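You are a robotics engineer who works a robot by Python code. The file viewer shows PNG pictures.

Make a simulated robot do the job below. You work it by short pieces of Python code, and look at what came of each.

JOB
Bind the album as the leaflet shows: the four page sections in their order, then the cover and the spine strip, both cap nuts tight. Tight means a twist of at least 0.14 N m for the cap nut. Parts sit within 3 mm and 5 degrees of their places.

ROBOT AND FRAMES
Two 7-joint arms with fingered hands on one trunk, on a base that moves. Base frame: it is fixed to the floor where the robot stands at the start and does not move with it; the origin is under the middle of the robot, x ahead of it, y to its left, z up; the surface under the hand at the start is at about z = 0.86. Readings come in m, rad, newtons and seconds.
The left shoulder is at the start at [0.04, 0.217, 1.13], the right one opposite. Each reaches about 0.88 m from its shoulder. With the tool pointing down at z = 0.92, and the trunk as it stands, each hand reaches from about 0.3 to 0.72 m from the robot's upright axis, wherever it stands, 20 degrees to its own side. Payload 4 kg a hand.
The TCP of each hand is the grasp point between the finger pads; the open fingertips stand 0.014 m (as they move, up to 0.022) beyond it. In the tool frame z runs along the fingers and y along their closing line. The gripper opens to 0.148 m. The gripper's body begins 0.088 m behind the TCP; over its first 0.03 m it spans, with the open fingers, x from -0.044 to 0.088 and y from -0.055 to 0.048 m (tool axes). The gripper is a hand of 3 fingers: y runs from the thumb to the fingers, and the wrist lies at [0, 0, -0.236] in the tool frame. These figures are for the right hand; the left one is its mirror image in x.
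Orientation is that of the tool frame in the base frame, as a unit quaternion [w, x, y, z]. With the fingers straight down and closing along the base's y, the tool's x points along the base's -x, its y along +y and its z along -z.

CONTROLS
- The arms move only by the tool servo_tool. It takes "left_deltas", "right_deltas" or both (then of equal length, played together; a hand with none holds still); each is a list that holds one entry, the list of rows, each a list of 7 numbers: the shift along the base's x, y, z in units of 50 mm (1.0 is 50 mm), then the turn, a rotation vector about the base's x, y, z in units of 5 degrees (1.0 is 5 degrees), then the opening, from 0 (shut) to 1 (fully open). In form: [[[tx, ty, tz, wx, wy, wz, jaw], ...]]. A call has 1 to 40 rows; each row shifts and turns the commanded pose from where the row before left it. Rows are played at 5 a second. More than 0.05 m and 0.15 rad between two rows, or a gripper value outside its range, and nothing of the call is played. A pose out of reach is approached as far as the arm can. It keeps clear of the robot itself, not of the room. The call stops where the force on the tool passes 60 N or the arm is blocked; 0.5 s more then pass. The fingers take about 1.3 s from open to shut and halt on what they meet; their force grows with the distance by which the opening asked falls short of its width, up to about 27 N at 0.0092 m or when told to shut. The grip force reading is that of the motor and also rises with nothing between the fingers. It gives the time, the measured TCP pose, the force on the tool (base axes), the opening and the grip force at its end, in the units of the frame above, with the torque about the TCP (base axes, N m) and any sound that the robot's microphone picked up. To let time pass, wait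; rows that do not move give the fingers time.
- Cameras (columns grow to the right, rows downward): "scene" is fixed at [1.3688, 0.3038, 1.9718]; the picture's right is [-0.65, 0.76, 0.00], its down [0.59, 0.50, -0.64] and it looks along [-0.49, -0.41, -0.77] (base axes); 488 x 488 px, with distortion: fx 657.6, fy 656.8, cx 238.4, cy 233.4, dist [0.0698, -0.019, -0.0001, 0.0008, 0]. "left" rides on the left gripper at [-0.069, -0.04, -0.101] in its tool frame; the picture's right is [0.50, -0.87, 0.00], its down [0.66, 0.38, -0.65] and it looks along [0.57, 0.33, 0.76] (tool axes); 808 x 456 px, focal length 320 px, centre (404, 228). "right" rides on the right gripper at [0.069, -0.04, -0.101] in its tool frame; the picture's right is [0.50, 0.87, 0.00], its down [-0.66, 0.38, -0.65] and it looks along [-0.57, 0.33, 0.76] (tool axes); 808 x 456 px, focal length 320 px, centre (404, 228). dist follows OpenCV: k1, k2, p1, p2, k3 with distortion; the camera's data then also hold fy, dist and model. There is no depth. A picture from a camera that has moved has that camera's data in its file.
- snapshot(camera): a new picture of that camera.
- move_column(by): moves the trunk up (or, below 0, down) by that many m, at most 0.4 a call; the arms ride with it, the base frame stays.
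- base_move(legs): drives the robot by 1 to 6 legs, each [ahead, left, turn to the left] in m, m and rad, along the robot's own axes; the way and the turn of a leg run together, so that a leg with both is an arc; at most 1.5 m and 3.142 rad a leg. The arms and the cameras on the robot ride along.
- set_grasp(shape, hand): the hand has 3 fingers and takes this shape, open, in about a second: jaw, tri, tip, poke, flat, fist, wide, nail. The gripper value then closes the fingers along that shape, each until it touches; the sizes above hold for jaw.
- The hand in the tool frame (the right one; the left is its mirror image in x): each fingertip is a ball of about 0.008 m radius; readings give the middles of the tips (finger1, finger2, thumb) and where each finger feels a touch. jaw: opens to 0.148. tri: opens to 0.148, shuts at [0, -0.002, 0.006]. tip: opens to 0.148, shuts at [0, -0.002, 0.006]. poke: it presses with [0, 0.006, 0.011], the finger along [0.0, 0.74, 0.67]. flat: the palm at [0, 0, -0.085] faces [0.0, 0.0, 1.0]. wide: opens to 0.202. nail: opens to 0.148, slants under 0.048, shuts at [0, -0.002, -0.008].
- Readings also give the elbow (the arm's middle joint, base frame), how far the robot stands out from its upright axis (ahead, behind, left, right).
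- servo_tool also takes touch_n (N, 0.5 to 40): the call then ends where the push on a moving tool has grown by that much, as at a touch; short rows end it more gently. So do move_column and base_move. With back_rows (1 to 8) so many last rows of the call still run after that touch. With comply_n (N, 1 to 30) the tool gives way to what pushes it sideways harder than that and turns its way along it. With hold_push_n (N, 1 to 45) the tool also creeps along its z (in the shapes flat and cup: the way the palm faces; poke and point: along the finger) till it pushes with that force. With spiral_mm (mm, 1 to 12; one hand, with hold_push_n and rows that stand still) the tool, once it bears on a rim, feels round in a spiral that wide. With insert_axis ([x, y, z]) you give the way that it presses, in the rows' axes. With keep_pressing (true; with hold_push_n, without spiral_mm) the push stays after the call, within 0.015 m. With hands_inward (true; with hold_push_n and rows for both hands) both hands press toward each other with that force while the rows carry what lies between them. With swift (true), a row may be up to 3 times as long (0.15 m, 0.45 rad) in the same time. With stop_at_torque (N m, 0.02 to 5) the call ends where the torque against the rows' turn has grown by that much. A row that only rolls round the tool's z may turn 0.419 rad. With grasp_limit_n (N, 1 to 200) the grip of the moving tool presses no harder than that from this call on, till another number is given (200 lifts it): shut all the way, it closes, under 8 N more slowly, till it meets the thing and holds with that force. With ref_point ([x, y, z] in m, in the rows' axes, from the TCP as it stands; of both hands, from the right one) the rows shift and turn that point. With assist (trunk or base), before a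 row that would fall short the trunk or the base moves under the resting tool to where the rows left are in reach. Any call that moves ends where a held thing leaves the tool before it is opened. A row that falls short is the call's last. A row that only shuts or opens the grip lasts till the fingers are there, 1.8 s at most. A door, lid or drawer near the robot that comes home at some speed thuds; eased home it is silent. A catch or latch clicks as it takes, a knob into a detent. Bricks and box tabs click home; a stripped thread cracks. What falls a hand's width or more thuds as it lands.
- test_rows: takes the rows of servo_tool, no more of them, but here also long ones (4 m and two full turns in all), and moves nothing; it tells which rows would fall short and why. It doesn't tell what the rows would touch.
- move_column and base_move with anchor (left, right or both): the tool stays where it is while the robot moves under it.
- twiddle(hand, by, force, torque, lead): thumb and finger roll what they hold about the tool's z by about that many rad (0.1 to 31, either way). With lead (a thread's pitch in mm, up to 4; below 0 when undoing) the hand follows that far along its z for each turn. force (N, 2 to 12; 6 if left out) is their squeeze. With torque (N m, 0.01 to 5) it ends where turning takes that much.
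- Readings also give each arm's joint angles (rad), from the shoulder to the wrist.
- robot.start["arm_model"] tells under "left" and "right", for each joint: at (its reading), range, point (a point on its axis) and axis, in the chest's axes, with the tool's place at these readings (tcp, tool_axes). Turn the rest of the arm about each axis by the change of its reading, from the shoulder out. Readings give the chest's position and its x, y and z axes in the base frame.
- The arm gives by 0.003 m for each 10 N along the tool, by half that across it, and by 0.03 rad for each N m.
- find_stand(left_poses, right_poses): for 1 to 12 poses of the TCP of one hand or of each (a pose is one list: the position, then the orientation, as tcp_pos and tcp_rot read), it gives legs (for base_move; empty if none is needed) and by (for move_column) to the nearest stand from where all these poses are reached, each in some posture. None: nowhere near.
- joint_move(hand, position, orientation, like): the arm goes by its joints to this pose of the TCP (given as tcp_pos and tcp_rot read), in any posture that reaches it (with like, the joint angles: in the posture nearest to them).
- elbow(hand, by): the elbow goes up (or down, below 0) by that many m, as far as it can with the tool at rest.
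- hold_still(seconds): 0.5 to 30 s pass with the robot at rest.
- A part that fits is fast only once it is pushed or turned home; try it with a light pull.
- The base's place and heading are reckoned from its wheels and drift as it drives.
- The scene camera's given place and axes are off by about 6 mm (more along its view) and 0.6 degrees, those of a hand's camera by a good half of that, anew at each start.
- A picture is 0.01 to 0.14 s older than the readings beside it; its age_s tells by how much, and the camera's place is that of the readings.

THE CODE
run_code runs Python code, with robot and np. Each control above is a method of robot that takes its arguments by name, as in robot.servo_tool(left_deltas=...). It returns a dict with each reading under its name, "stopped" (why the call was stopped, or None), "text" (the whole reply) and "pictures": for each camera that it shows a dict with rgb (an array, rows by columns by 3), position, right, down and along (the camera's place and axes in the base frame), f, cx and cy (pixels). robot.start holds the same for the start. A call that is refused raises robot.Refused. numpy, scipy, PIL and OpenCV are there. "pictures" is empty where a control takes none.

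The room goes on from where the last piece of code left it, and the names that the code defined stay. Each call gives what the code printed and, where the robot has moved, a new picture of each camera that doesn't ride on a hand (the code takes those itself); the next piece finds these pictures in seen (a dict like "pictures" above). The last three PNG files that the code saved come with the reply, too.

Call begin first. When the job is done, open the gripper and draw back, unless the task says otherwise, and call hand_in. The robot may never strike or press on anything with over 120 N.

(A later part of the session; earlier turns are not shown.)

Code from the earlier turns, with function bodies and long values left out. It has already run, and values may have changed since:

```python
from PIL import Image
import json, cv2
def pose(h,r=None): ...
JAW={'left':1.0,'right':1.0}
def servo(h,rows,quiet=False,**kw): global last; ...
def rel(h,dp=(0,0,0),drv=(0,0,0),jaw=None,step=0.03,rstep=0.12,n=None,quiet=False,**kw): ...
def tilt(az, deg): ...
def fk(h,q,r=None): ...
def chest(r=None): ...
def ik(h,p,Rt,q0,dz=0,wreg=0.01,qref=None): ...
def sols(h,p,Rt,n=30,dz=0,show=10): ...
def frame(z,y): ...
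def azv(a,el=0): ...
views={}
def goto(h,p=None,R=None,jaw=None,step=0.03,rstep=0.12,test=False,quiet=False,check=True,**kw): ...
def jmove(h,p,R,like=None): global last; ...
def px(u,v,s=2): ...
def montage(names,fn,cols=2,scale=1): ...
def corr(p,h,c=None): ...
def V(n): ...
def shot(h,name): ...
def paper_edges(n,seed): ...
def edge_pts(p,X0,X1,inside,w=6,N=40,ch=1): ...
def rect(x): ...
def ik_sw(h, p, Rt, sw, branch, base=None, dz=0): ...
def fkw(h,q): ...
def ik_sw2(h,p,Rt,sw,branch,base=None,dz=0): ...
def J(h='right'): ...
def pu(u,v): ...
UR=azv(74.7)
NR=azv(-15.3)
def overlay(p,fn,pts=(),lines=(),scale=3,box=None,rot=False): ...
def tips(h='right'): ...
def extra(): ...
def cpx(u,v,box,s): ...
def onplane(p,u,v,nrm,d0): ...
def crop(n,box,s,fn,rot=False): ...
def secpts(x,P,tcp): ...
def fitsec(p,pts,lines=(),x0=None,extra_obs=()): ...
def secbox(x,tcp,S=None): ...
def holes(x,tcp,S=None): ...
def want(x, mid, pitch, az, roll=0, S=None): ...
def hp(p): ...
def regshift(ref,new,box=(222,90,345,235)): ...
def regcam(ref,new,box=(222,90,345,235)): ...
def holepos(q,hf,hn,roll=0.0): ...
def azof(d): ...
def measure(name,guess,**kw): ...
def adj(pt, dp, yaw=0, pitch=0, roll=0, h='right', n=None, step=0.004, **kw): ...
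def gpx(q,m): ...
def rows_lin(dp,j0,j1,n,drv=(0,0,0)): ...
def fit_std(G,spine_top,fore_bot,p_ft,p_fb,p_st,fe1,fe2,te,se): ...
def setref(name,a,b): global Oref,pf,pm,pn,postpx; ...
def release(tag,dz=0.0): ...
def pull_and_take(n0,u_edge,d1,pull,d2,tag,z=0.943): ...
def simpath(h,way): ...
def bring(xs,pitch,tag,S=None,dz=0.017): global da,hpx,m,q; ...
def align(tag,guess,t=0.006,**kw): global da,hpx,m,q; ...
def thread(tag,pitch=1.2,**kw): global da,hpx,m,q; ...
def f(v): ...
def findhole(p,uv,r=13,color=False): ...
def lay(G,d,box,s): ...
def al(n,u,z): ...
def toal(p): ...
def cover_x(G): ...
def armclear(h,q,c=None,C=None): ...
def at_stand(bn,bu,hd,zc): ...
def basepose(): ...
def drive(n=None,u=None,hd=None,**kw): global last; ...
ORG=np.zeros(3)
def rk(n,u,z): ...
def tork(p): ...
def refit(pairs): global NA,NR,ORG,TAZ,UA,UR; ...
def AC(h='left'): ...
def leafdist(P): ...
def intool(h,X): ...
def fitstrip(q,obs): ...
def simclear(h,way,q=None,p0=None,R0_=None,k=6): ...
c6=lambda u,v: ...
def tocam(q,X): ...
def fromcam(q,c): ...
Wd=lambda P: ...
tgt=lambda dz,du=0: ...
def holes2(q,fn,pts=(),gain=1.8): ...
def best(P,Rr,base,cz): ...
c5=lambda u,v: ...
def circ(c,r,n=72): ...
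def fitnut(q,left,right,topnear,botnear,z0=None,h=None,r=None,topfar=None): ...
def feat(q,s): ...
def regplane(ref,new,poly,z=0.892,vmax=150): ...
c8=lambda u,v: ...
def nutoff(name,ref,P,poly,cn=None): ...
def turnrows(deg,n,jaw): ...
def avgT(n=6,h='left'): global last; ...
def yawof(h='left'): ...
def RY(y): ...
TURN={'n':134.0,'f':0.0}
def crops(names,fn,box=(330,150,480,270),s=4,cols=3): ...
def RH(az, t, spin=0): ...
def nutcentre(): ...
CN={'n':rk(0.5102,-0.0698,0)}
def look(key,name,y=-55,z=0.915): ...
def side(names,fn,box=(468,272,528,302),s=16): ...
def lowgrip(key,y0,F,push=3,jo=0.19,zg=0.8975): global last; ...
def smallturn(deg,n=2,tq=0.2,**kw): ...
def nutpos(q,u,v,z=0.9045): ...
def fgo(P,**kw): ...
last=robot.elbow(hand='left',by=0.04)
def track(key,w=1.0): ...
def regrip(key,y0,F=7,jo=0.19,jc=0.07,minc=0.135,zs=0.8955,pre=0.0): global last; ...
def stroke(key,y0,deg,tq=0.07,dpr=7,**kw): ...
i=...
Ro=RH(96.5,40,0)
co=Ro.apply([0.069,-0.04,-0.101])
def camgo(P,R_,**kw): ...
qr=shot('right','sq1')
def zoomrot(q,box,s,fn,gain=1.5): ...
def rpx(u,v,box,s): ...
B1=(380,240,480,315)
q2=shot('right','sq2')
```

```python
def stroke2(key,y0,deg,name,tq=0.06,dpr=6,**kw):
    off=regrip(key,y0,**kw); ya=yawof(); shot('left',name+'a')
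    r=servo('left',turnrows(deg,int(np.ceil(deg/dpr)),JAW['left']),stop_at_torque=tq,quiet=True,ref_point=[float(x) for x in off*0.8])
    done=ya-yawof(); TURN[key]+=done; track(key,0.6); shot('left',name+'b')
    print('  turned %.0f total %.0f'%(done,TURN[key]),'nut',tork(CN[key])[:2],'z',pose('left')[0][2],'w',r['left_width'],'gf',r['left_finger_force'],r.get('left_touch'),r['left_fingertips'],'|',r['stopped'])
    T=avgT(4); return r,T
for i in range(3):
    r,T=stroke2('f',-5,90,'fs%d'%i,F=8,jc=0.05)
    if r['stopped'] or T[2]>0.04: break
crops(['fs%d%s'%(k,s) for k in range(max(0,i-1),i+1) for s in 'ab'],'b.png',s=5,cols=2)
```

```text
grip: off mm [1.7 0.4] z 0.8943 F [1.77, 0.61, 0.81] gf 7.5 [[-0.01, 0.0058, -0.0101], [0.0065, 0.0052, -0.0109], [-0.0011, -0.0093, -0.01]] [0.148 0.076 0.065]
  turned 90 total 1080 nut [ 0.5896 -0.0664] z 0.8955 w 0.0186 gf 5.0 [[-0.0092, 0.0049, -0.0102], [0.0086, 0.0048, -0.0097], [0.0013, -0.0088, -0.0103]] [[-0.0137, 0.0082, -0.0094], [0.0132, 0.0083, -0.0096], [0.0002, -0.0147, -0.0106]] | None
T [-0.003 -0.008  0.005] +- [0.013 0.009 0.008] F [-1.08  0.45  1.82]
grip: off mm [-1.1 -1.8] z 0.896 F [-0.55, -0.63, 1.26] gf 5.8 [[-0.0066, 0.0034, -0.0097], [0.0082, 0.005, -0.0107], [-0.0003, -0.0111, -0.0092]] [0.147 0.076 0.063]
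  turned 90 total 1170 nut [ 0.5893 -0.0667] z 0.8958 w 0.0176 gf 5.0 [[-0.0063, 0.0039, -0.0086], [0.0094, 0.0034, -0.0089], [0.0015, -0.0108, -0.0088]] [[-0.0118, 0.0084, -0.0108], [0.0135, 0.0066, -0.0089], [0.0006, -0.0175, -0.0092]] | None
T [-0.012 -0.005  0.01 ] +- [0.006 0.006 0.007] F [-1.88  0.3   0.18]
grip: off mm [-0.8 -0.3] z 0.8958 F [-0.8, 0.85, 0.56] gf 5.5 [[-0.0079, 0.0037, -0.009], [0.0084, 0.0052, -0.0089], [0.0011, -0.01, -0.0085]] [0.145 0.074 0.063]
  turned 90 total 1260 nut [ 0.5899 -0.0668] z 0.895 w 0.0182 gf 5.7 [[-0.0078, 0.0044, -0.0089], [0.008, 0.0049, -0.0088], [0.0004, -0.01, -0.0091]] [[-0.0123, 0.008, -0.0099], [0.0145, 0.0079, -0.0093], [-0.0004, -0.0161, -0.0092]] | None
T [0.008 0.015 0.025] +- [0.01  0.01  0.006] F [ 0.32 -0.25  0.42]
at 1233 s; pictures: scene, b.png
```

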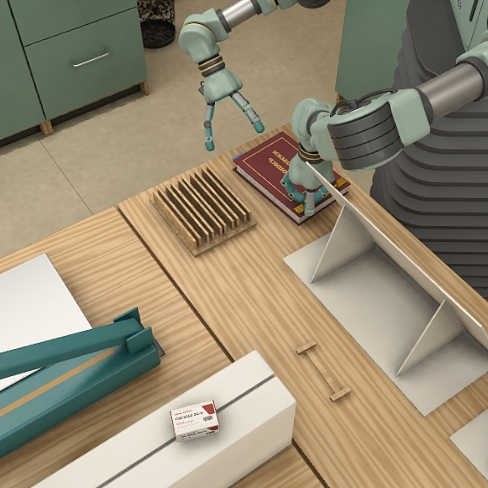

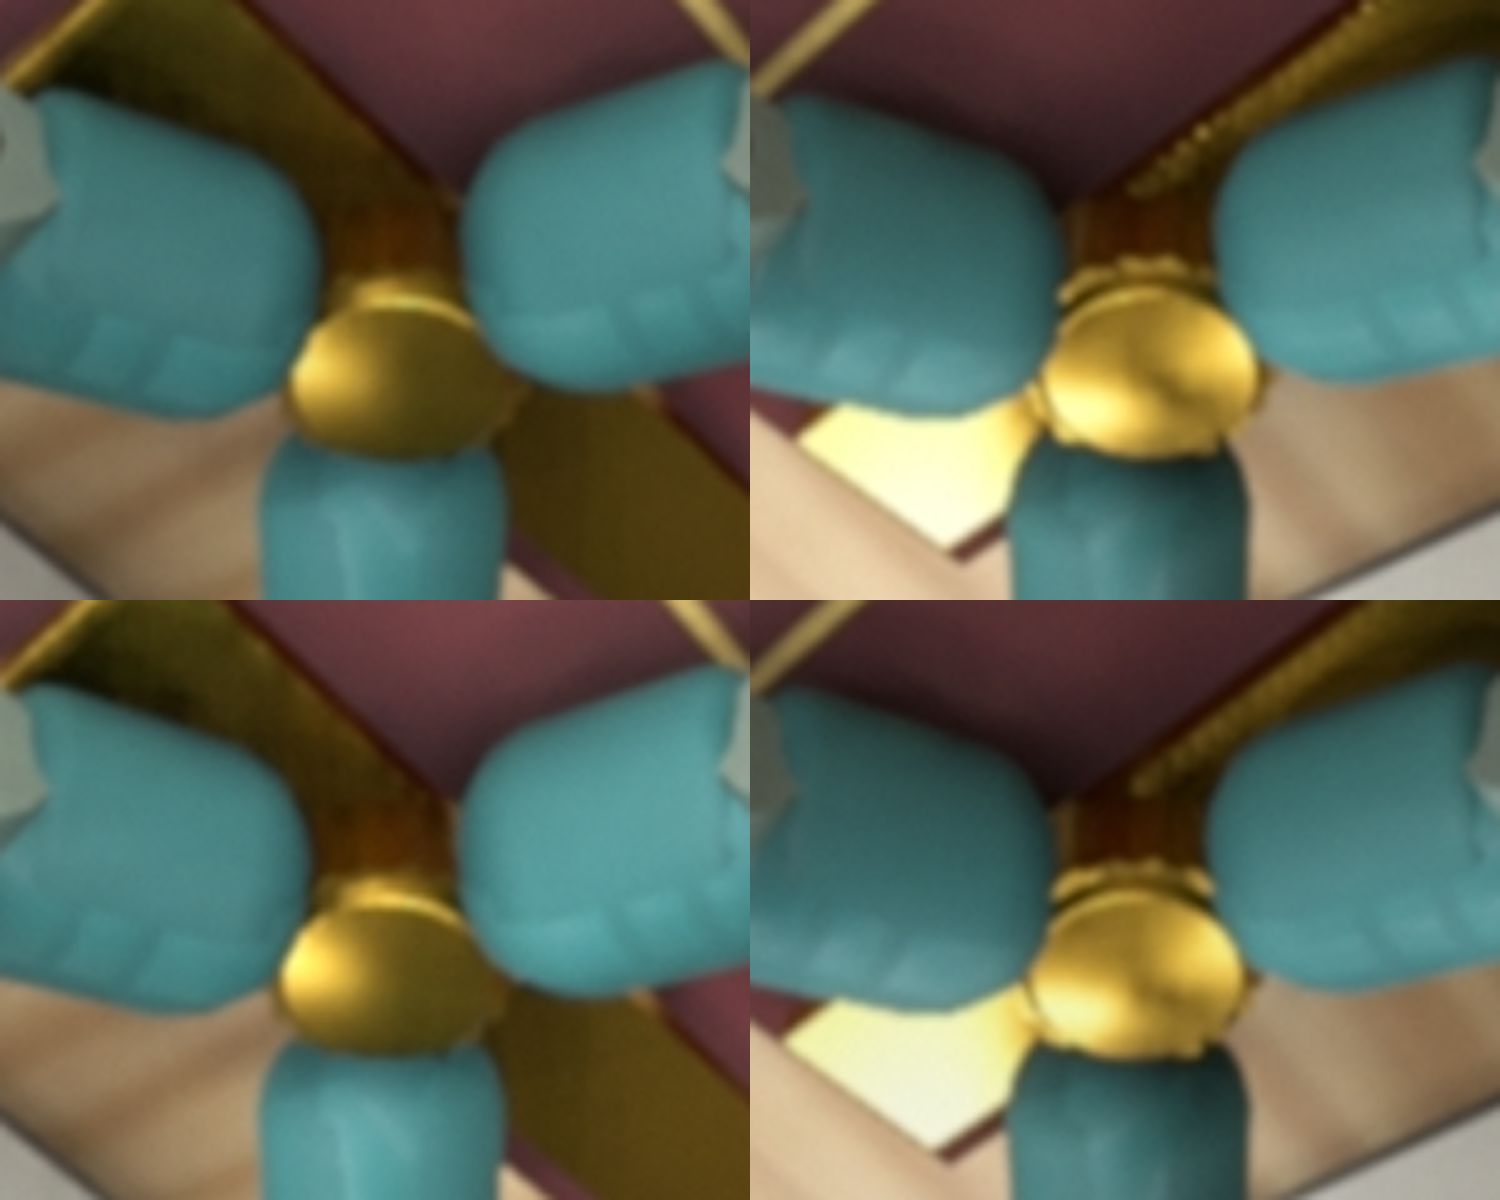

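```python
import inspect
r,T=stroke2('f',-5,90,'f15',F=8,jc=0.05)
shot('right','f15r')
```

```text
grip: off mm [-1.2  0.2] z 0.8948 F [-0.35, 1.67, 0.2] gf 8.1 [[-0.0077, 0.0033, -0.0108], [0.0085, 0.0056, -0.0103], [0.001, -0.0093, -0.0099]] [0.152 0.075 0.064]
  turned 90 total 1350 nut [ 0.5892 -0.0674] z 0.8962 w 0.0181 gf 7.7 [[-0.0066, 0.0049, -0.0081], [0.0084, 0.0052, -0.0093], [-0.0001, -0.0093, -0.0086]] [[-0.0115, 0.0087, -0.0103], [0.0123, 0.0079, -0.0104], [0.0004, -0.0154, -0.0105]] | None
T [0.005 0.015 0.03 ] +- [0.004 0.016 0.011] F [ 1.8  -1.1   1.92]
at 1250 s; pictures: scene
```

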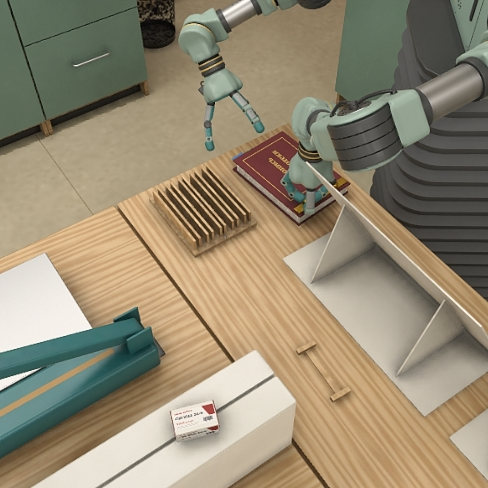

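```python
crops(['f15a','f15b'],'a.png',box=(330,150,490,290),s=4,cols=2)
q=views['f15r']; Image.fromarray(q['rgb'][::-1,::-1]).save('b.png')
Image.fromarray(views['f15b']['rgb']).save('c.png')
```

```text
at 1250 s; pictures: a.png, b.png, c.png
```

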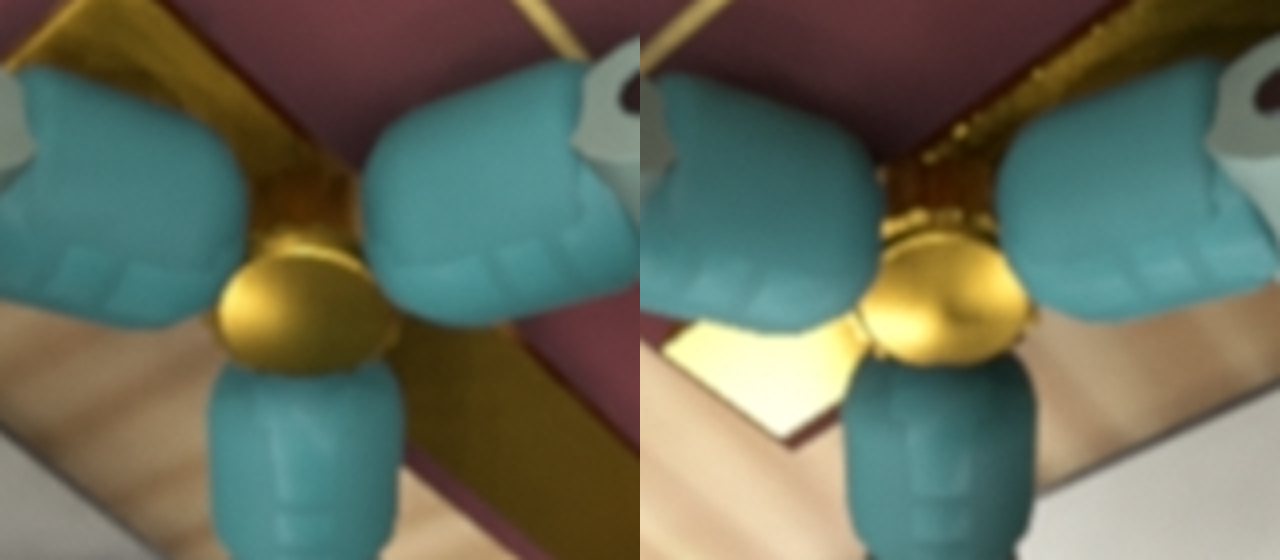

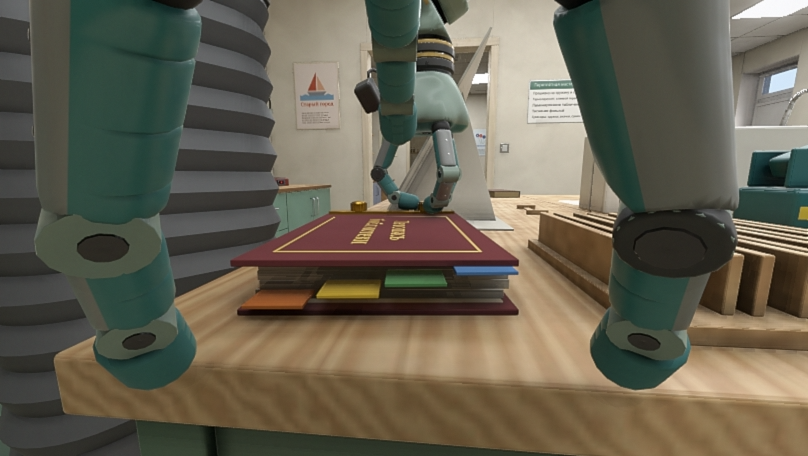

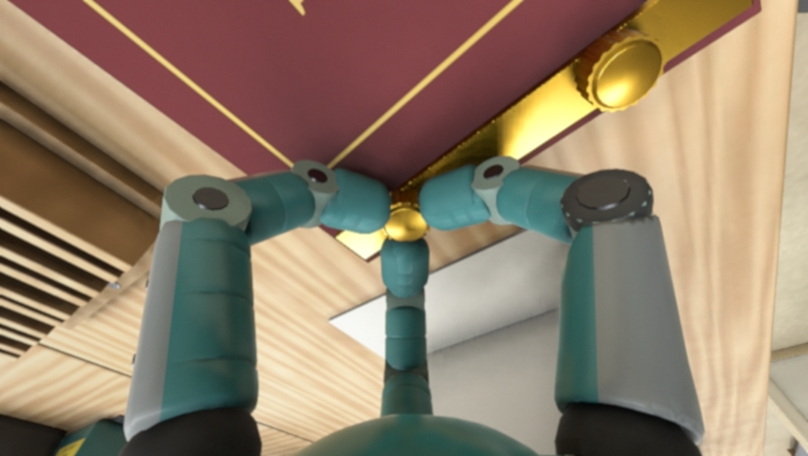

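```python
for i in (16,17):
    r,T=stroke2('f',-5,90,'f%d'%i,F=8,jc=0.05)
    if r['stopped'] or T[2]>0.05: break
```

```text
grip: off mm [0. 0.] z 0.8944 F [0.66, -0.05, 2.91] gf 5.1 None [0.148 0.077 0.064]
  turned 90 total 1440 nut [ 0.5885 -0.0655] z 0.8945 w 0.0161 gf 5.7 [[-0.0085, 0.0031, -0.0022], [0.0079, 0.0069, -0.0015], [0.0021, -0.0096, -0.002]] [[-0.0115, 0.0064, -0.0091], [0.0129, 0.0077, -0.0091], [-0.0003, -0.0147, -0.0091]] | None
T [-0.205  0.172 -0.015] +- [0.04  0.034 0.011] F [-0.68 -0.18  4.1 ]
grip: off mm [ 1.9 -0.6] z 0.8963 F [1.83, -0.22, 0.6] gf 7.9 [[-0.0099, 0.0052, -0.0087], [0.0063, 0.0042, -0.0094], [-0.0001, -0.01, -0.0093]] [0.148 0.076 0.064]
  turned 90 total 1529 nut [ 0.5897 -0.0664] z 0.8954 w 0.0153 gf 3.4 [[-0.011, 0.0056, -0.0058], None, [-0.003, -0.0086, -0.0027]] [[-0.0144, 0.0087, -0.0085], [0.0117, 0.0056, -0.0105], [-0.0006, -0.0148, -0.0088]] | None
T [0.375 0.098 0.002] +- [0.008 0.009 0.009] F [-0.32 -0.5   0.02]
at 1284 s; pictures: scene
```

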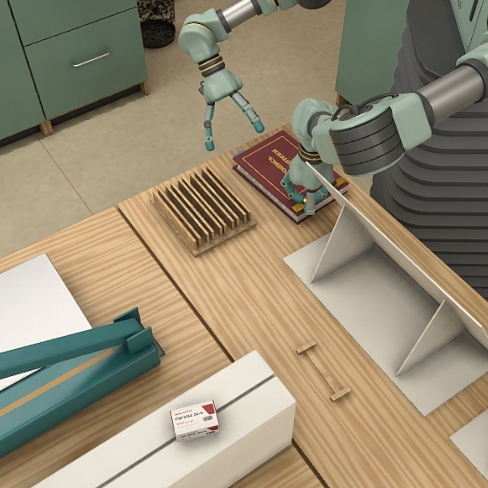

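```python
print(last['text'])
shot('right','t_r'); shot('left','t_l')
Image.fromarray(views['t_r']['rgb'][::-1,::-1]).save('a.png')
Image.fromarray(views['t_l']['rgb']).save('b.png')
s=robot.snapshot(camera='scene')['pictures']['scene']
Image.fromarray(cv2.resize(s['rgb'][60:300,220:460],None,fx=4,fy=4,interpolation=cv2.INTER_CUBIC)).save('c.png')
```

```text
time_s: 1283.6
left_tcp_pos: [0.5565, -0.2443, 0.8947]
left_tcp_rot: [0.0, 0.832, 0.554, -0.001]
left_force: [-0.6, -0.6, 0.3]
left_mean force: [-0.13, -0.57, -0.38]
left_wrist_torque: [0.36, 0.08, 0.0]
left_width: 0.0152
left_finger_force: 3.1
left_shape: nail
left_fingertips: [[-0.0144, 0.0087, -0.0085], [0.0103, 0.006, -0.0101], [-0.0006, -0.0148, -0.0088]]
left_touch: [[-0.0104, 0.0074, -0.005], -, [-0.0038, -0.0098, -0.0029]]
left_joint angles: [1.56, 0.691, -2.218, 2.049, -2.248, 1.18, -1.468]
left_elbow: [0.7025, -0.0647, 1.2928]
right_tcp_pos: [0.4745, -0.4968, 0.9133]
right_tcp_rot: [0.201, -0.384, 0.858, 0.277]
right_force: [-0.5, 0.4, -0.4]
right_mean force: [-0.12, -0.13, -0.11]
right_wrist_torque: [0.01, 0.01, -0.01]
right_width: 0.1475
right_finger_force: 0.0
right_shape: jaw
right_fingertips: [[0.0709, 0.0408, 0.0055], [-0.0701, 0.0414, 0.0063], [0.0002, -0.0816, 0.0057]]
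right_joint angles: [1.278, -0.023, -1.963, 0.307, -1.218, 1.81, -0.59]
right_elbow: [0.2401, -0.4713, 1.1971]
trunk travel left (down, up): [-0.482, 0.024]
robot x, y, heading: [0.1529, -0.0547, -0.924]
stands out: [0.707, 0.276, 0.509, 0.277]
chest position: [0.1573, -0.0592, 1.3117]
chest axes: [[0.6003, -0.7998, -0.0053], [0.7998, 0.6003, -0.0009], [0.0039, -0.0037, 1.0]]
at 1287 s; pictures: a.png, b.png, c.png
```

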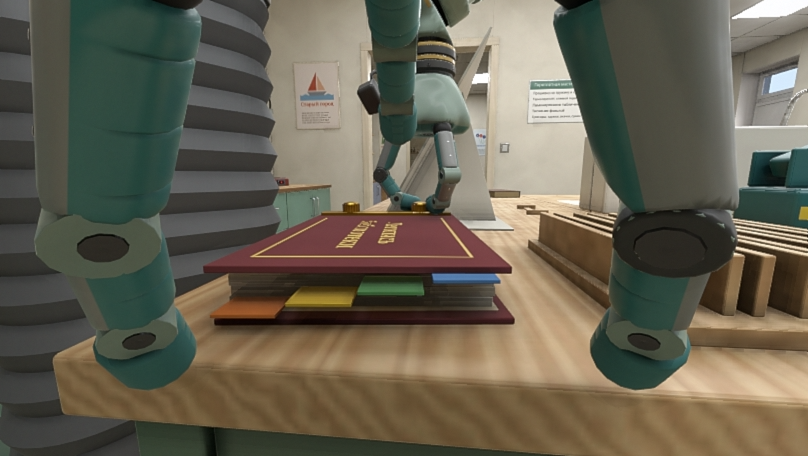

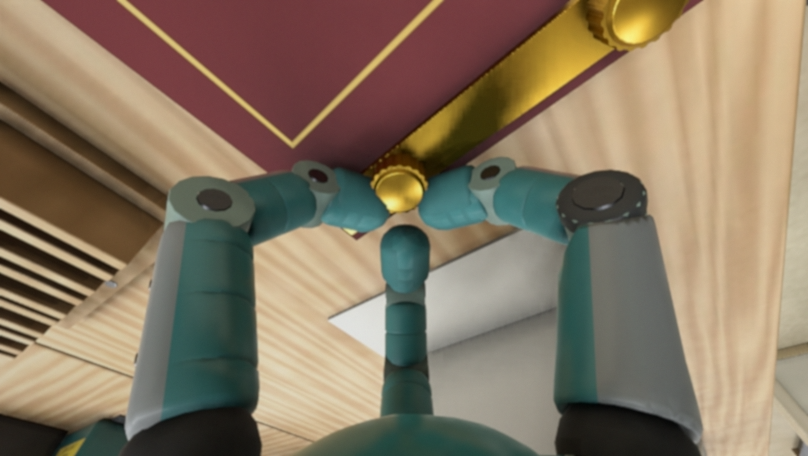

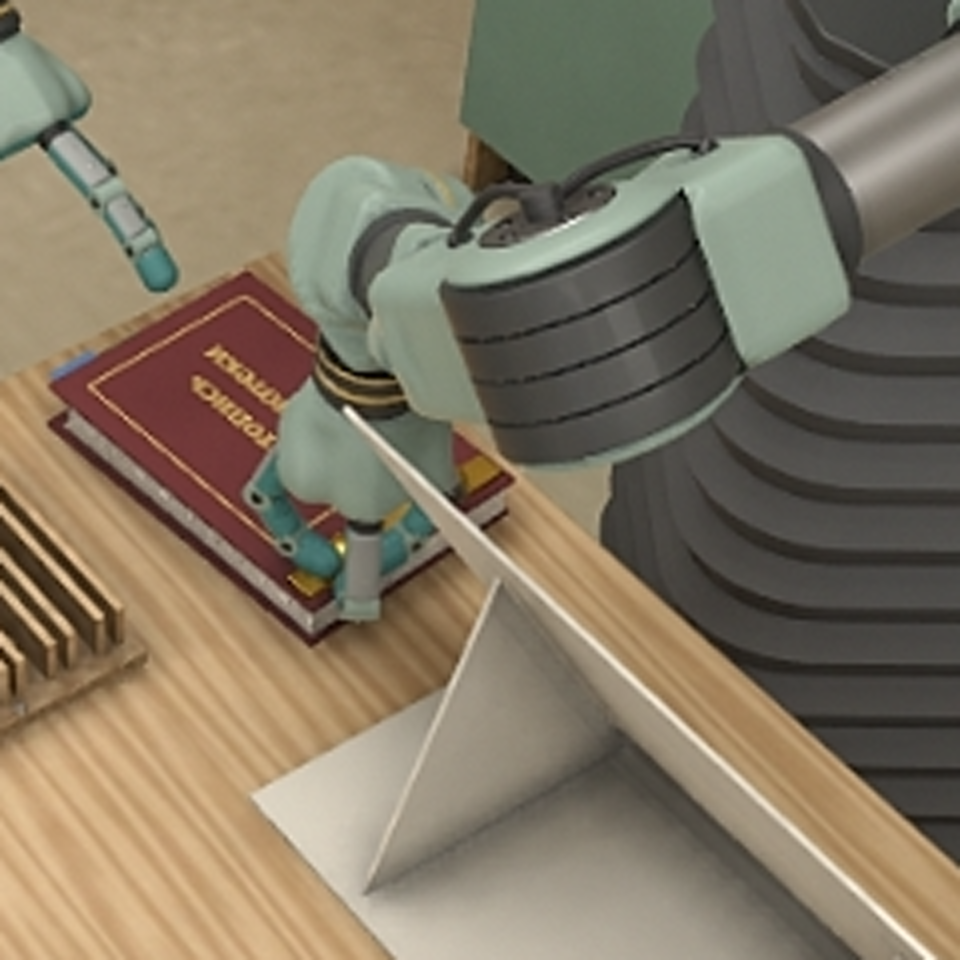

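```python
last=robot.hold_still(seconds=0.5)
print([last[k] for k in ('left_force','left_wrist_torque','left_touch','left_fingertips','left_finger_force') if k in last]); extra()
shot('left','t_l2')
servo('left',[[0,0,0.06,0,0,0,0.1],[0,0,0.1,0,0,0,0.15],[0,0,0.12,0,0,0,0.2],[0,0,0.12,0,0,0,0.2]],quiet=True)
print([last.get(k) for k in ('left_tcp_pos','left_force','left_wrist_torque','left_touch')]); extra()
shot('left','t_l3'); shot('right','t_r3')
last=robot.hold_still(seconds=2)
shot('left','t_l4'); shot('right','t_r4')
crops(['t_l','t_l2','t_l3','t_l4'],'a.png',box=(250,0,750,300),s=1.5,cols=2)
crops(['t_r','t_r3','t_r4'],'b.png',box=(250,110,650,280),s=2,cols=1)
```

```text
[[1.8, 1.4, -0.4], [-0.01, 0.02, -0.02], [[-0.0105, 0.0024, -0.0042], None, [-0.0047, -0.0093, -0.0063]], [[-0.0094, 0.0075, -0.0099], [0.0085, 0.0051, -0.0111], [-0.0009, -0.0136, -0.0082]], 4.0]
['left_mean force: [1.41, 1.08, -0.18]', 'left_touch: [[-0.0105, 0.0024, -0.0042], -, [-0.0047, -0.0093, -0.0063]]', 'right_mean force: [-0.16, 0.03, -0.11]']
[[0.5554, -0.2437, 0.9147], [0.4, -0.2, 0.5], [-0.02, 0.02, 0.0], None]
[]
at 1290 s; pictures: scene, a.png, b.png
```

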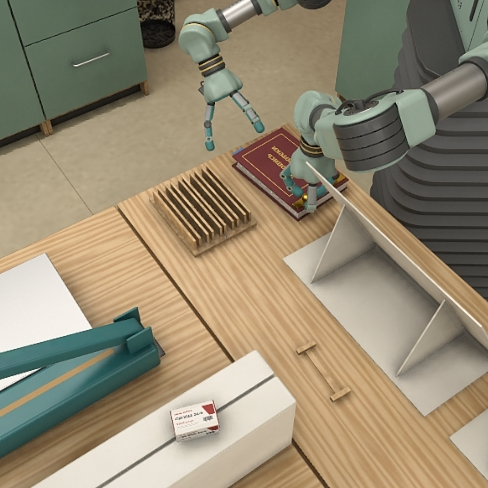

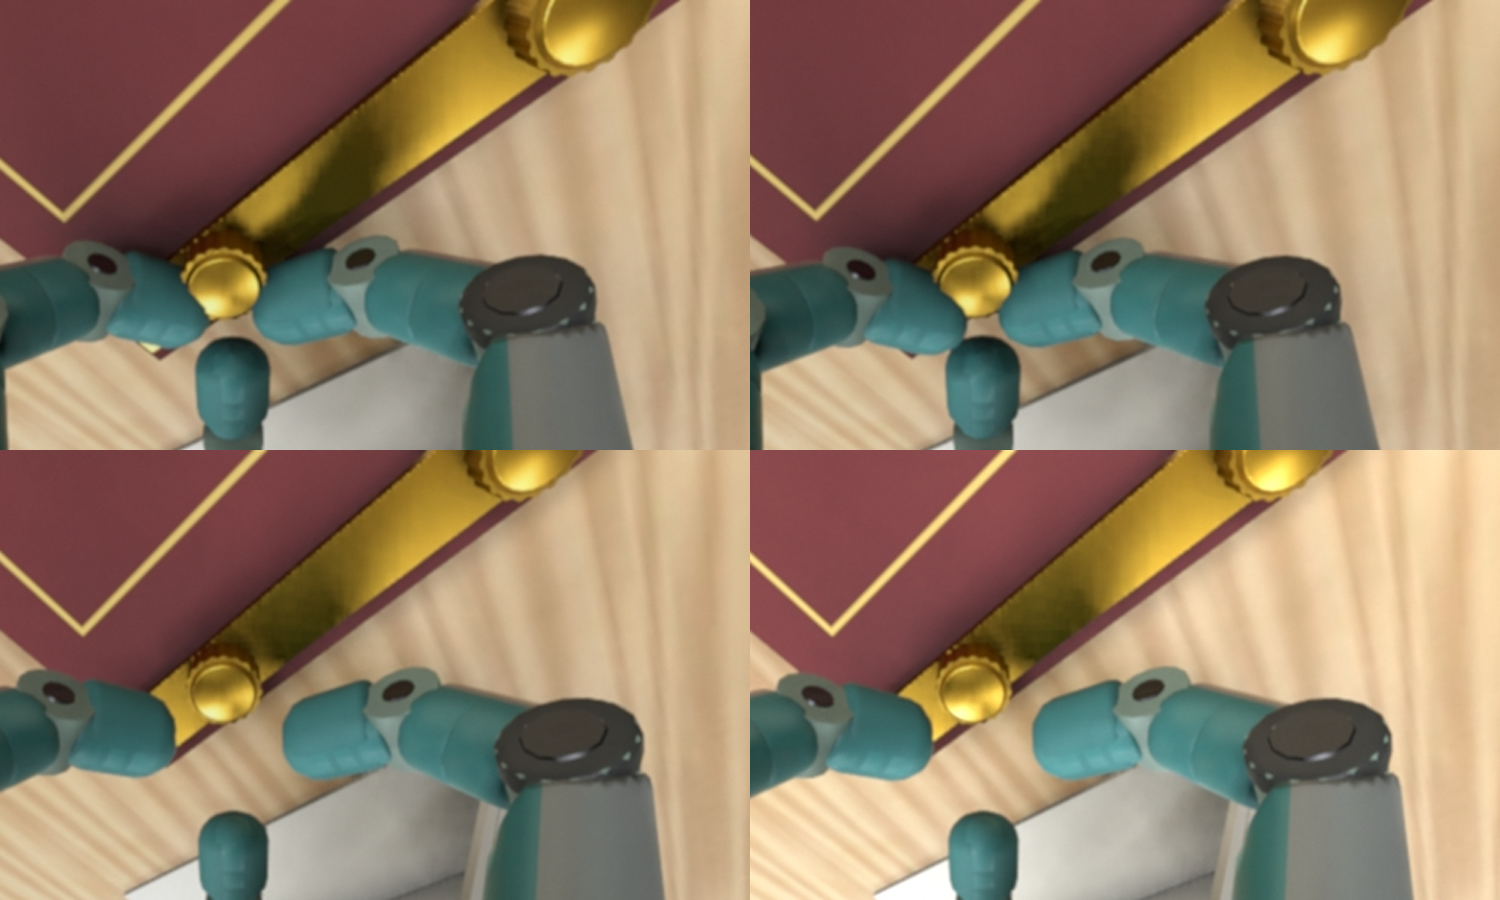

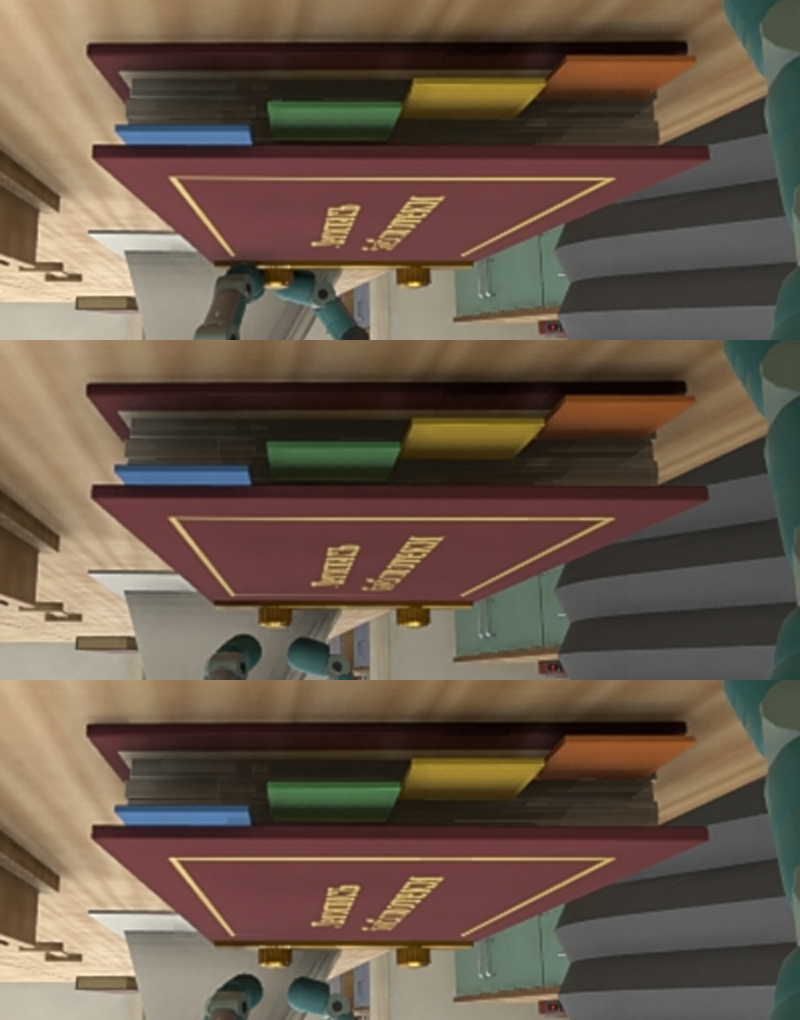

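```python
q=V('t_l4')
def rect(q,c,z,half=0.02,res=0.0001):
    n=int(2*half/res); a=(np.arange(n)-n/2+0.5)*res
    A,B=np.meshgrid(a,a)  # rows: -n, cols: -u
    P=np.array([c[0],c[1],z])[None,None]-B[...,None]*NR-A[...,None]*UR
    D=P-np.array(q['position']); zc=D@np.array(q['along'])
    U=q['cx']+q['f']*(D@np.array(q['right']))/zc; W=q['cy']+q['f']*(D@np.array(q['down']))/zc
    return cv2.remap(q['rgb'],U.astype(np.float32),W.astype(np.float32),cv2.INTER_CUBIC)
im=rect(q,rk(0.54,-0.085,0),0.905,half=0.09,res=0.0002); Image.fromarray(im).save('a.png')
print(NR,UR,TAZ)
```

```text
[ 0.951  -0.3093  0.    ] [0.3093 0.951  0.    ] -18.014454297478935
at 1290 s; pictures: a.png
```

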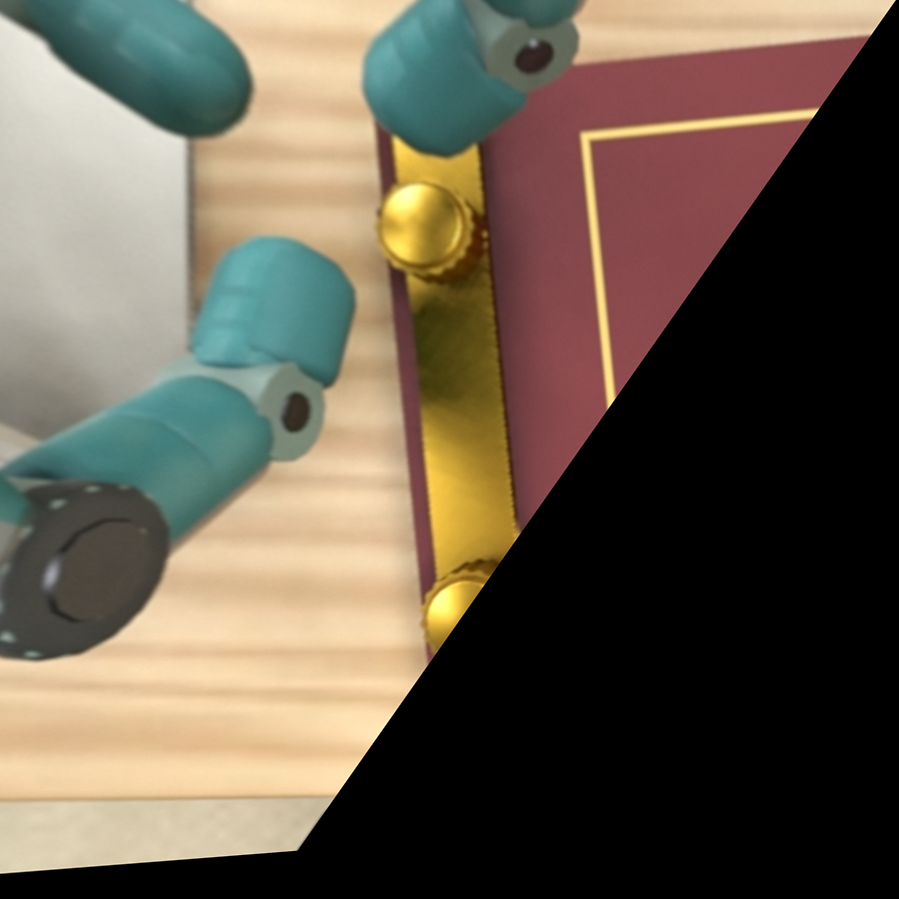

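```python
LOG=[]
def _wrap(name):
    f=getattr(robot,name)
    if getattr(f,'_w',False): return
    def g(*a,**k):
        r=f(*a,**k)
        for l in r['text'].split('\n'):
            if any(w in l.lower() for w in ('sound','heard','crack','click','thud','microphone')): print('!!',l); LOG.append((r.get('time_s'),l))
        return r
    g._w=True
    try: setattr(robot,name,g)
    except Exception as e: print('cannot wrap',e)
for n in ('servo_tool','hold_still','twiddle'): _wrap(n)
CN['f']=rk(0.584,-0.080,0); CN['n']=rk(0.506,-0.090,0)
rel('left',(0,0,0.05),step=0.02,quiet=True)
goto('left',rk(0.54,-0.10,0.97),RY(-40),rstep=0.14,quiet=True); AC()
if armclear('left',np.array(last['left_joint angles']))[0]<0.135: last=robot.elbow(hand='left',by=0.04)
goto('left',rk(0.503,-0.10,0.97),RY(-25),rstep=0.14,quiet=True); AC()
last=robot.set_grasp(shape='tip',hand='left'); JAW['left']=1.0
servo('left',[[0,0,0,0,0,0,0.22]],quiet=True,grasp_limit_n=200)
print(last['left_width'],last['left_fingertips'])
goto('left',np.r_[CN['f'][:2],0.95],RY(-25),quiet=True); AC()
goto('left',np.r_[CN['f'][:2],0.93],RY(-25),step=0.01,quiet=True); AC()
q=shot('left','p0'); Image.fromarray(q['rgb']).save('a.png')
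Image.fromarray(rect(q,CN['f'],0.905,half=0.03,res=0.0001)).save('b.png')
```

```text
clear [0.174 0.143 0.104] tcp [ 0.5387 -0.1005  0.9697] [1.567, 0.646, -1.958, 2.217, -2.257, 1.503, -0.489] elbow [0.6706 0.129  1.3005]
clear [0.155 0.142 0.118] tcp [ 0.5037 -0.097   0.971 ] [1.504, 0.6, -1.906, 2.306, -2.347, 1.6, -0.117] elbow [0.6672 0.1146 1.2819]
0.0308 [[-0.0195, 0.0118, 0.0062], [0.0208, 0.012, 0.0056], [0.0003, -0.024, 0.0055]]
clear [0.159 0.11  0.08 ] tcp [ 0.5841 -0.0813  0.9525] [1.513, 0.745, -1.941, 2.121, -2.265, 1.485, -0.398] elbow [0.6699 0.1649 1.283 ]
clear [0.144 0.093 0.077] tcp [ 0.5869 -0.0795  0.9279] [1.463, 0.749, -1.951, 2.087, -2.297, 1.442, -0.4] elbow [0.6677 0.1687 1.2702]
at 1300 s; pictures: scene, a.png, b.png
```

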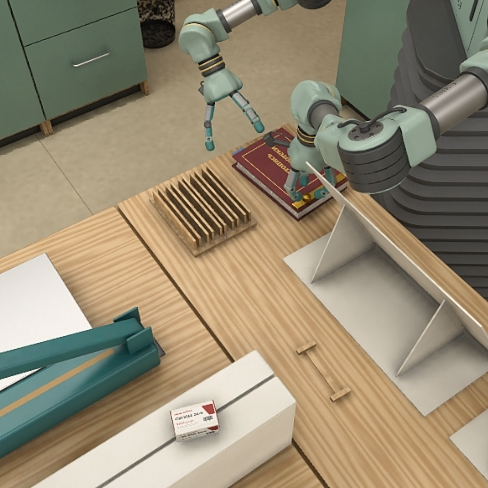

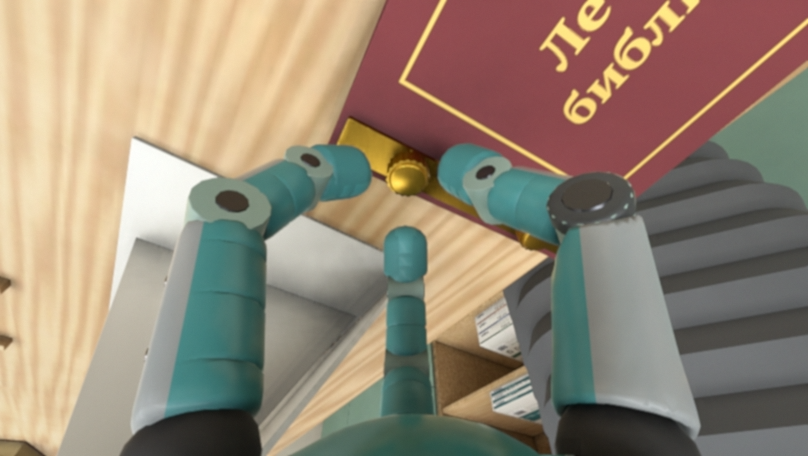

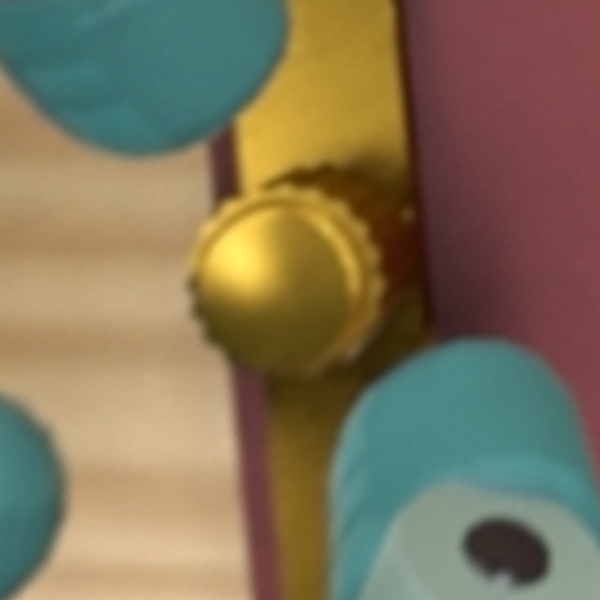

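```python
def avgshot(name,n=4,h='left'):
    qs=[robot.snapshot(camera=h)['pictures'][h]['rgb'].astype(np.float32) for _ in range(n)]
    shot(h,name); views[name]['rgb']=np.clip(np.mean(qs+[views[name]['rgb']],0),0,255).astype(np.uint8); return V(name)
def polar(im,c,r0=70,r1=125,nth=720):
    th=np.arange(nth)*2*np.pi/nth; r=np.arange(r0,r1)
    X=c[0]+r[:,None]*np.cos(th)[None]; Y=c[1]+r[:,None]*np.sin(th)[None]   # th grows clockwise seen from above
    return cv2.remap(im,X.astype(np.float32),Y.astype(np.float32),cv2.INTER_LINEAR)
q=avgshot('p0')
im=rect(q,CN['f'],0.9045,half=0.02,res=0.0001)
Image.fromarray(cv2.resize(im,None,fx=2,fy=2)).save('a.png')
P=polar(im,(190,185)); Image.fromarray(cv2.resize(P,None,fx=2,fy=4)).save('b.png')
g=P.astype(float).sum(2)
for rr in range(15,45,5):
    s=g[rr:rr+5].mean(0); S=np.abs(np.fft.rfft(s-s.mean())); print(70+rr,np.argsort(-S[12:40])[:3]+12,np.round(np.sort(-S[12:40])[:3]))
```

```text
85 [17 19 18] [-3043. -2670. -2631.]
90 [19 20 17] [-4311. -3533. -3453.]
95 [19 20 13] [-5297. -5083. -3480.]
100 [19 20 13] [-5346. -4599. -3871.]
105 [12 13 19] [-4872. -3698. -3367.]
110 [12 13 16] [-5419. -3432. -2471.]
at 1300 s; pictures: a.png, b.png
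```

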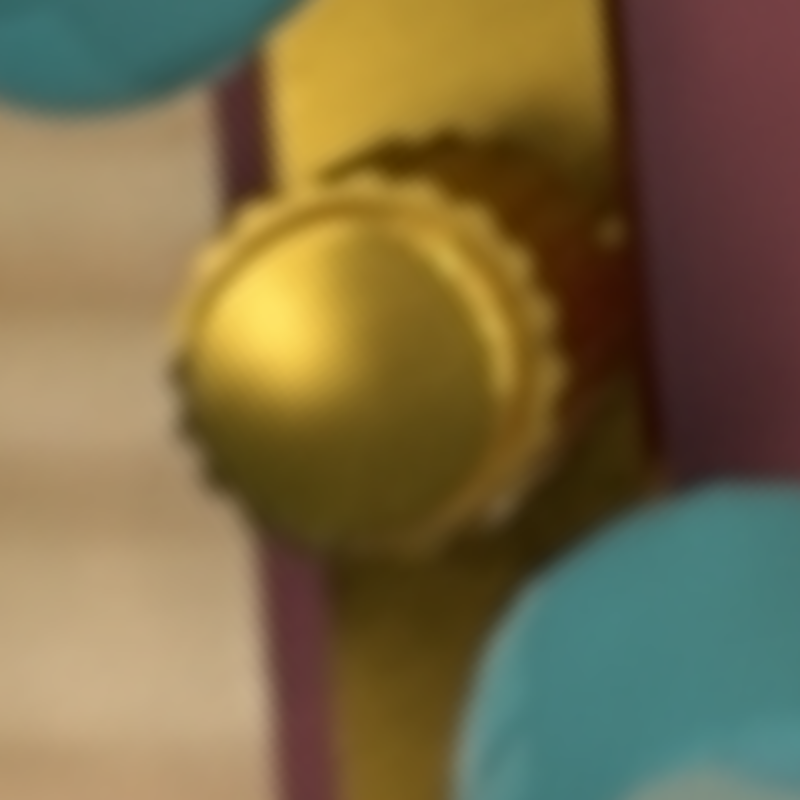

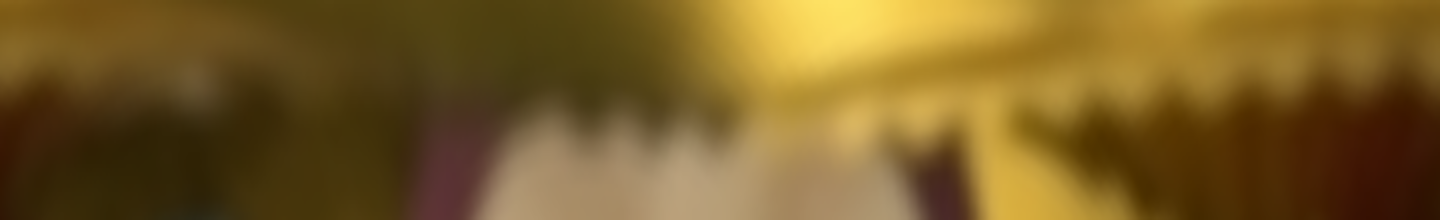

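```python
REF={}
def setref(key,name,c):
    im=rect(V(name),CN[key],0.9045,half=0.02,res=0.0001); REF[key]=(im,c)
def knurl(key,name,sec=(275,385),save=None):
    q=V(name); im=rect(q,CN[key],0.9045,half=0.025,res=0.0001)
    r,c=REF[key]; t=r[c[1]-85:c[1]+86,c[0]-85:c[0]+86]
    yy,xx=np.mgrid[-85:86,-85:86]; m=((xx**2+yy**2)<86**2).astype(np.uint8)
    M=cv2.matchTemplate(im.astype(np.float32),t.astype(np.float32),cv2.TM_CCOEFF_NORMED,mask=np.dstack([m]*3).astype(np.float32))
    M[~np.isfinite(M)]=-1
    y,x=np.unravel_index(np.argmax(M),M.shape); cc=(x+85,y+85)
    P=polar(im,cc,90,106).astype(float).sum(2).mean(0)
    idx=np.arange(sec[0]*2,sec[1]*2); s=P[idx%720]; th=idx*np.pi/360
    s=s-np.polyval(np.polyfit(th,s,3),th); w=np.hanning(len(s)); z=(s*w*np.exp(1j*20*th)).sum()/w.sum()
    ph=np.degrees(np.angle(z))/20%18
    pos=CN[key]-(cc[1]-249.5)*1e-4*NR-(cc[0]-249.5)*1e-4*UR
    print('knurl',name,'phase %.1f amp %.1f match %.3f'%(ph,abs(z),M.max()),'pos',np.round(tork(pos)[:2],4))
    if save: Image.fromarray(im[cc[1]-150:cc[1]+150,cc[0]-150:cc[0]+150]).resize((600,600)).save(save)
    return ph,pos
setref('f','p0',(185,184)); ph0,pos=knurl('f','p0')
q=V('p0'); rr=np.array(q['right'])*[1,1,0]; rr/=np.linalg.norm(rr); print('with offset',tork(pos+0.0018*rr))
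def st(tag=''):
    print(tag,'tcp',np.round(tork(pose('left')[0]),4),'yaw %.1f'%yawof(),'F',last.get('left_mean force',last['left_force']),'T',last['left_wrist_torque'],'w',last['left_width'],'gf',last['left_finger_force'],'\n   tips',last['left_fingertips'],'\n   touch',last.get('left_touch'),'|',last['stopped'])
c=pos+0.0018*rr
goto('left',np.r_[c[:2],0.9155],RY(-25),step=0.004,quiet=True); st()
rel('left',(0,0,-0.008),step=0.0008,touch_n=2,quiet=True); st()
shot('left','p1'); crops(['p1'],'a.png',box=(300,130,510,300),s=4,cols=1)
```

```text
knurl p0 phase 17.8 amp 13.1 match 1.000 pos [ 0.5856 -0.0785]
with offset [ 0.5841 -0.0796  0.    ]
 tcp [ 0.5823 -0.0794  0.9154] yaw -24.9 F [0.0, -0.8, 0.4] T [0.0, -0.03, 0.01] w 0.0317 gf 0.0 
   tips [[-0.0195, 0.0118, 0.0062], [0.0213, 0.0124, 0.0067], [0.0003, -0.024, 0.0055]] 
   touch None | None
 tcp [ 0.582  -0.0805  0.9087] yaw -25.1 F [1.7, -0.7, 5.2] T [0.0, -0.09, 0.0] w 0.0321 gf 0.1 
   tips [[-0.0209, 0.0114, 0.0058], [0.0213, 0.0124, 0.0067], [0.0003, -0.024, 0.0055]] 
   touch [[-0.0186, 0.0124, 0.0138], None, None] | None
at 1304 s; pictures: scene, a.png
```

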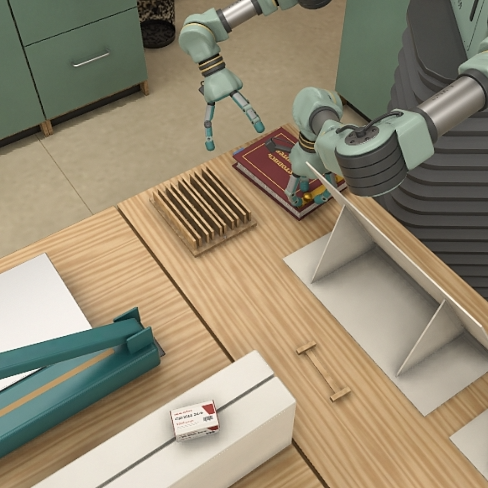

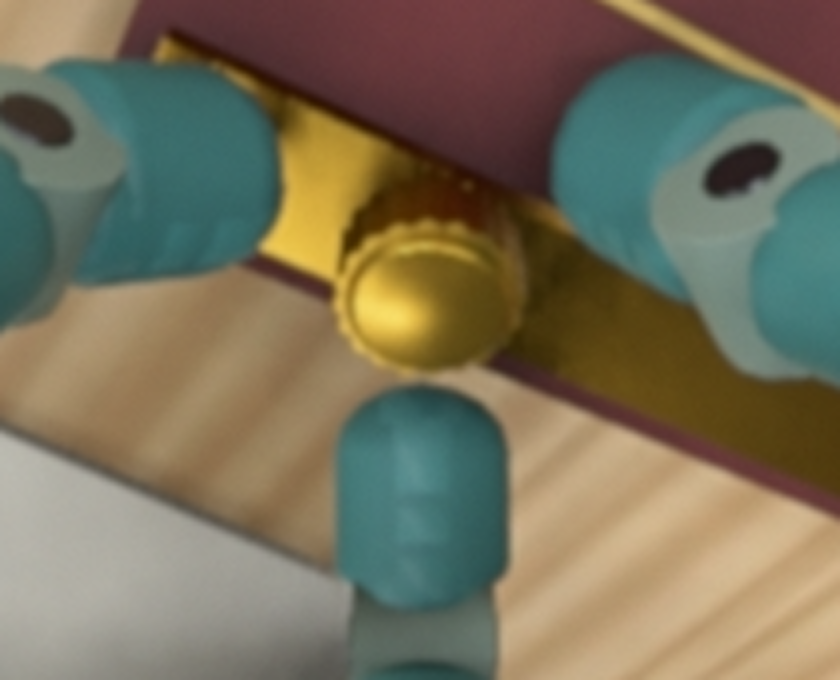

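```python
rel('left',(0,0,0.002),n=1,quiet=True)
goto('left',np.r_[c[:2],0.9097],RY(-25),step=0.001,quiet=True); st()
servo('left',rows_lin((0,0,0),0.22,0.10,3)+[[0,0,0,0,0,0,0.10]]*4,quiet=True); st()
T0=avgT(4); st()
shot('left','p2'); crops(['p2'],'a.png',box=(300,130,510,300),s=4,cols=1)
```

```text
tcp [ 0.583  -0.0778  0.9097] yaw -24.9 F [1.7, -1.2, 5.7] T [-0.08, -0.17, -0.02] w 0.0319 gf 0.0 
   tips [[-0.0208, 0.0121, 0.0051], [0.0213, 0.0124, 0.0067], [0.0003, -0.024, 0.0055]] 
   touch None | None
 tcp [ 0.5834 -0.0791  0.9093] yaw -24.8 F [1.03, -0.73, 1.66] T [-0.01, 0.01, -0.04] w 0.0136 gf 2.3 
   tips [[-0.0085, 0.0029, 0.0035], [0.0043, 0.0046, 0.0019], [-0.0004, -0.0102, 0.0035]] 
   touch [None, [0.0077, 0.0022, 0.004], [0.0072, -0.0099, 0.0045]] | None
T [ 0.03   0.    -0.012] +- [0.004 0.011 0.009] F [1.  0.7 3.9]
 tcp [ 0.5825 -0.078   0.9105] yaw -24.9 F [0.91, 0.14, 4.69] T [0.03, 0.0, 0.0] w 0.0149 gf 0.1 
   tips [[-0.0127, 0.008, 0.0056], [0.0135, 0.0077, 0.006], [-0.0001, -0.0155, 0.0062]] 
   touch None | None
at 1310 s; pictures: scene, a.png
```

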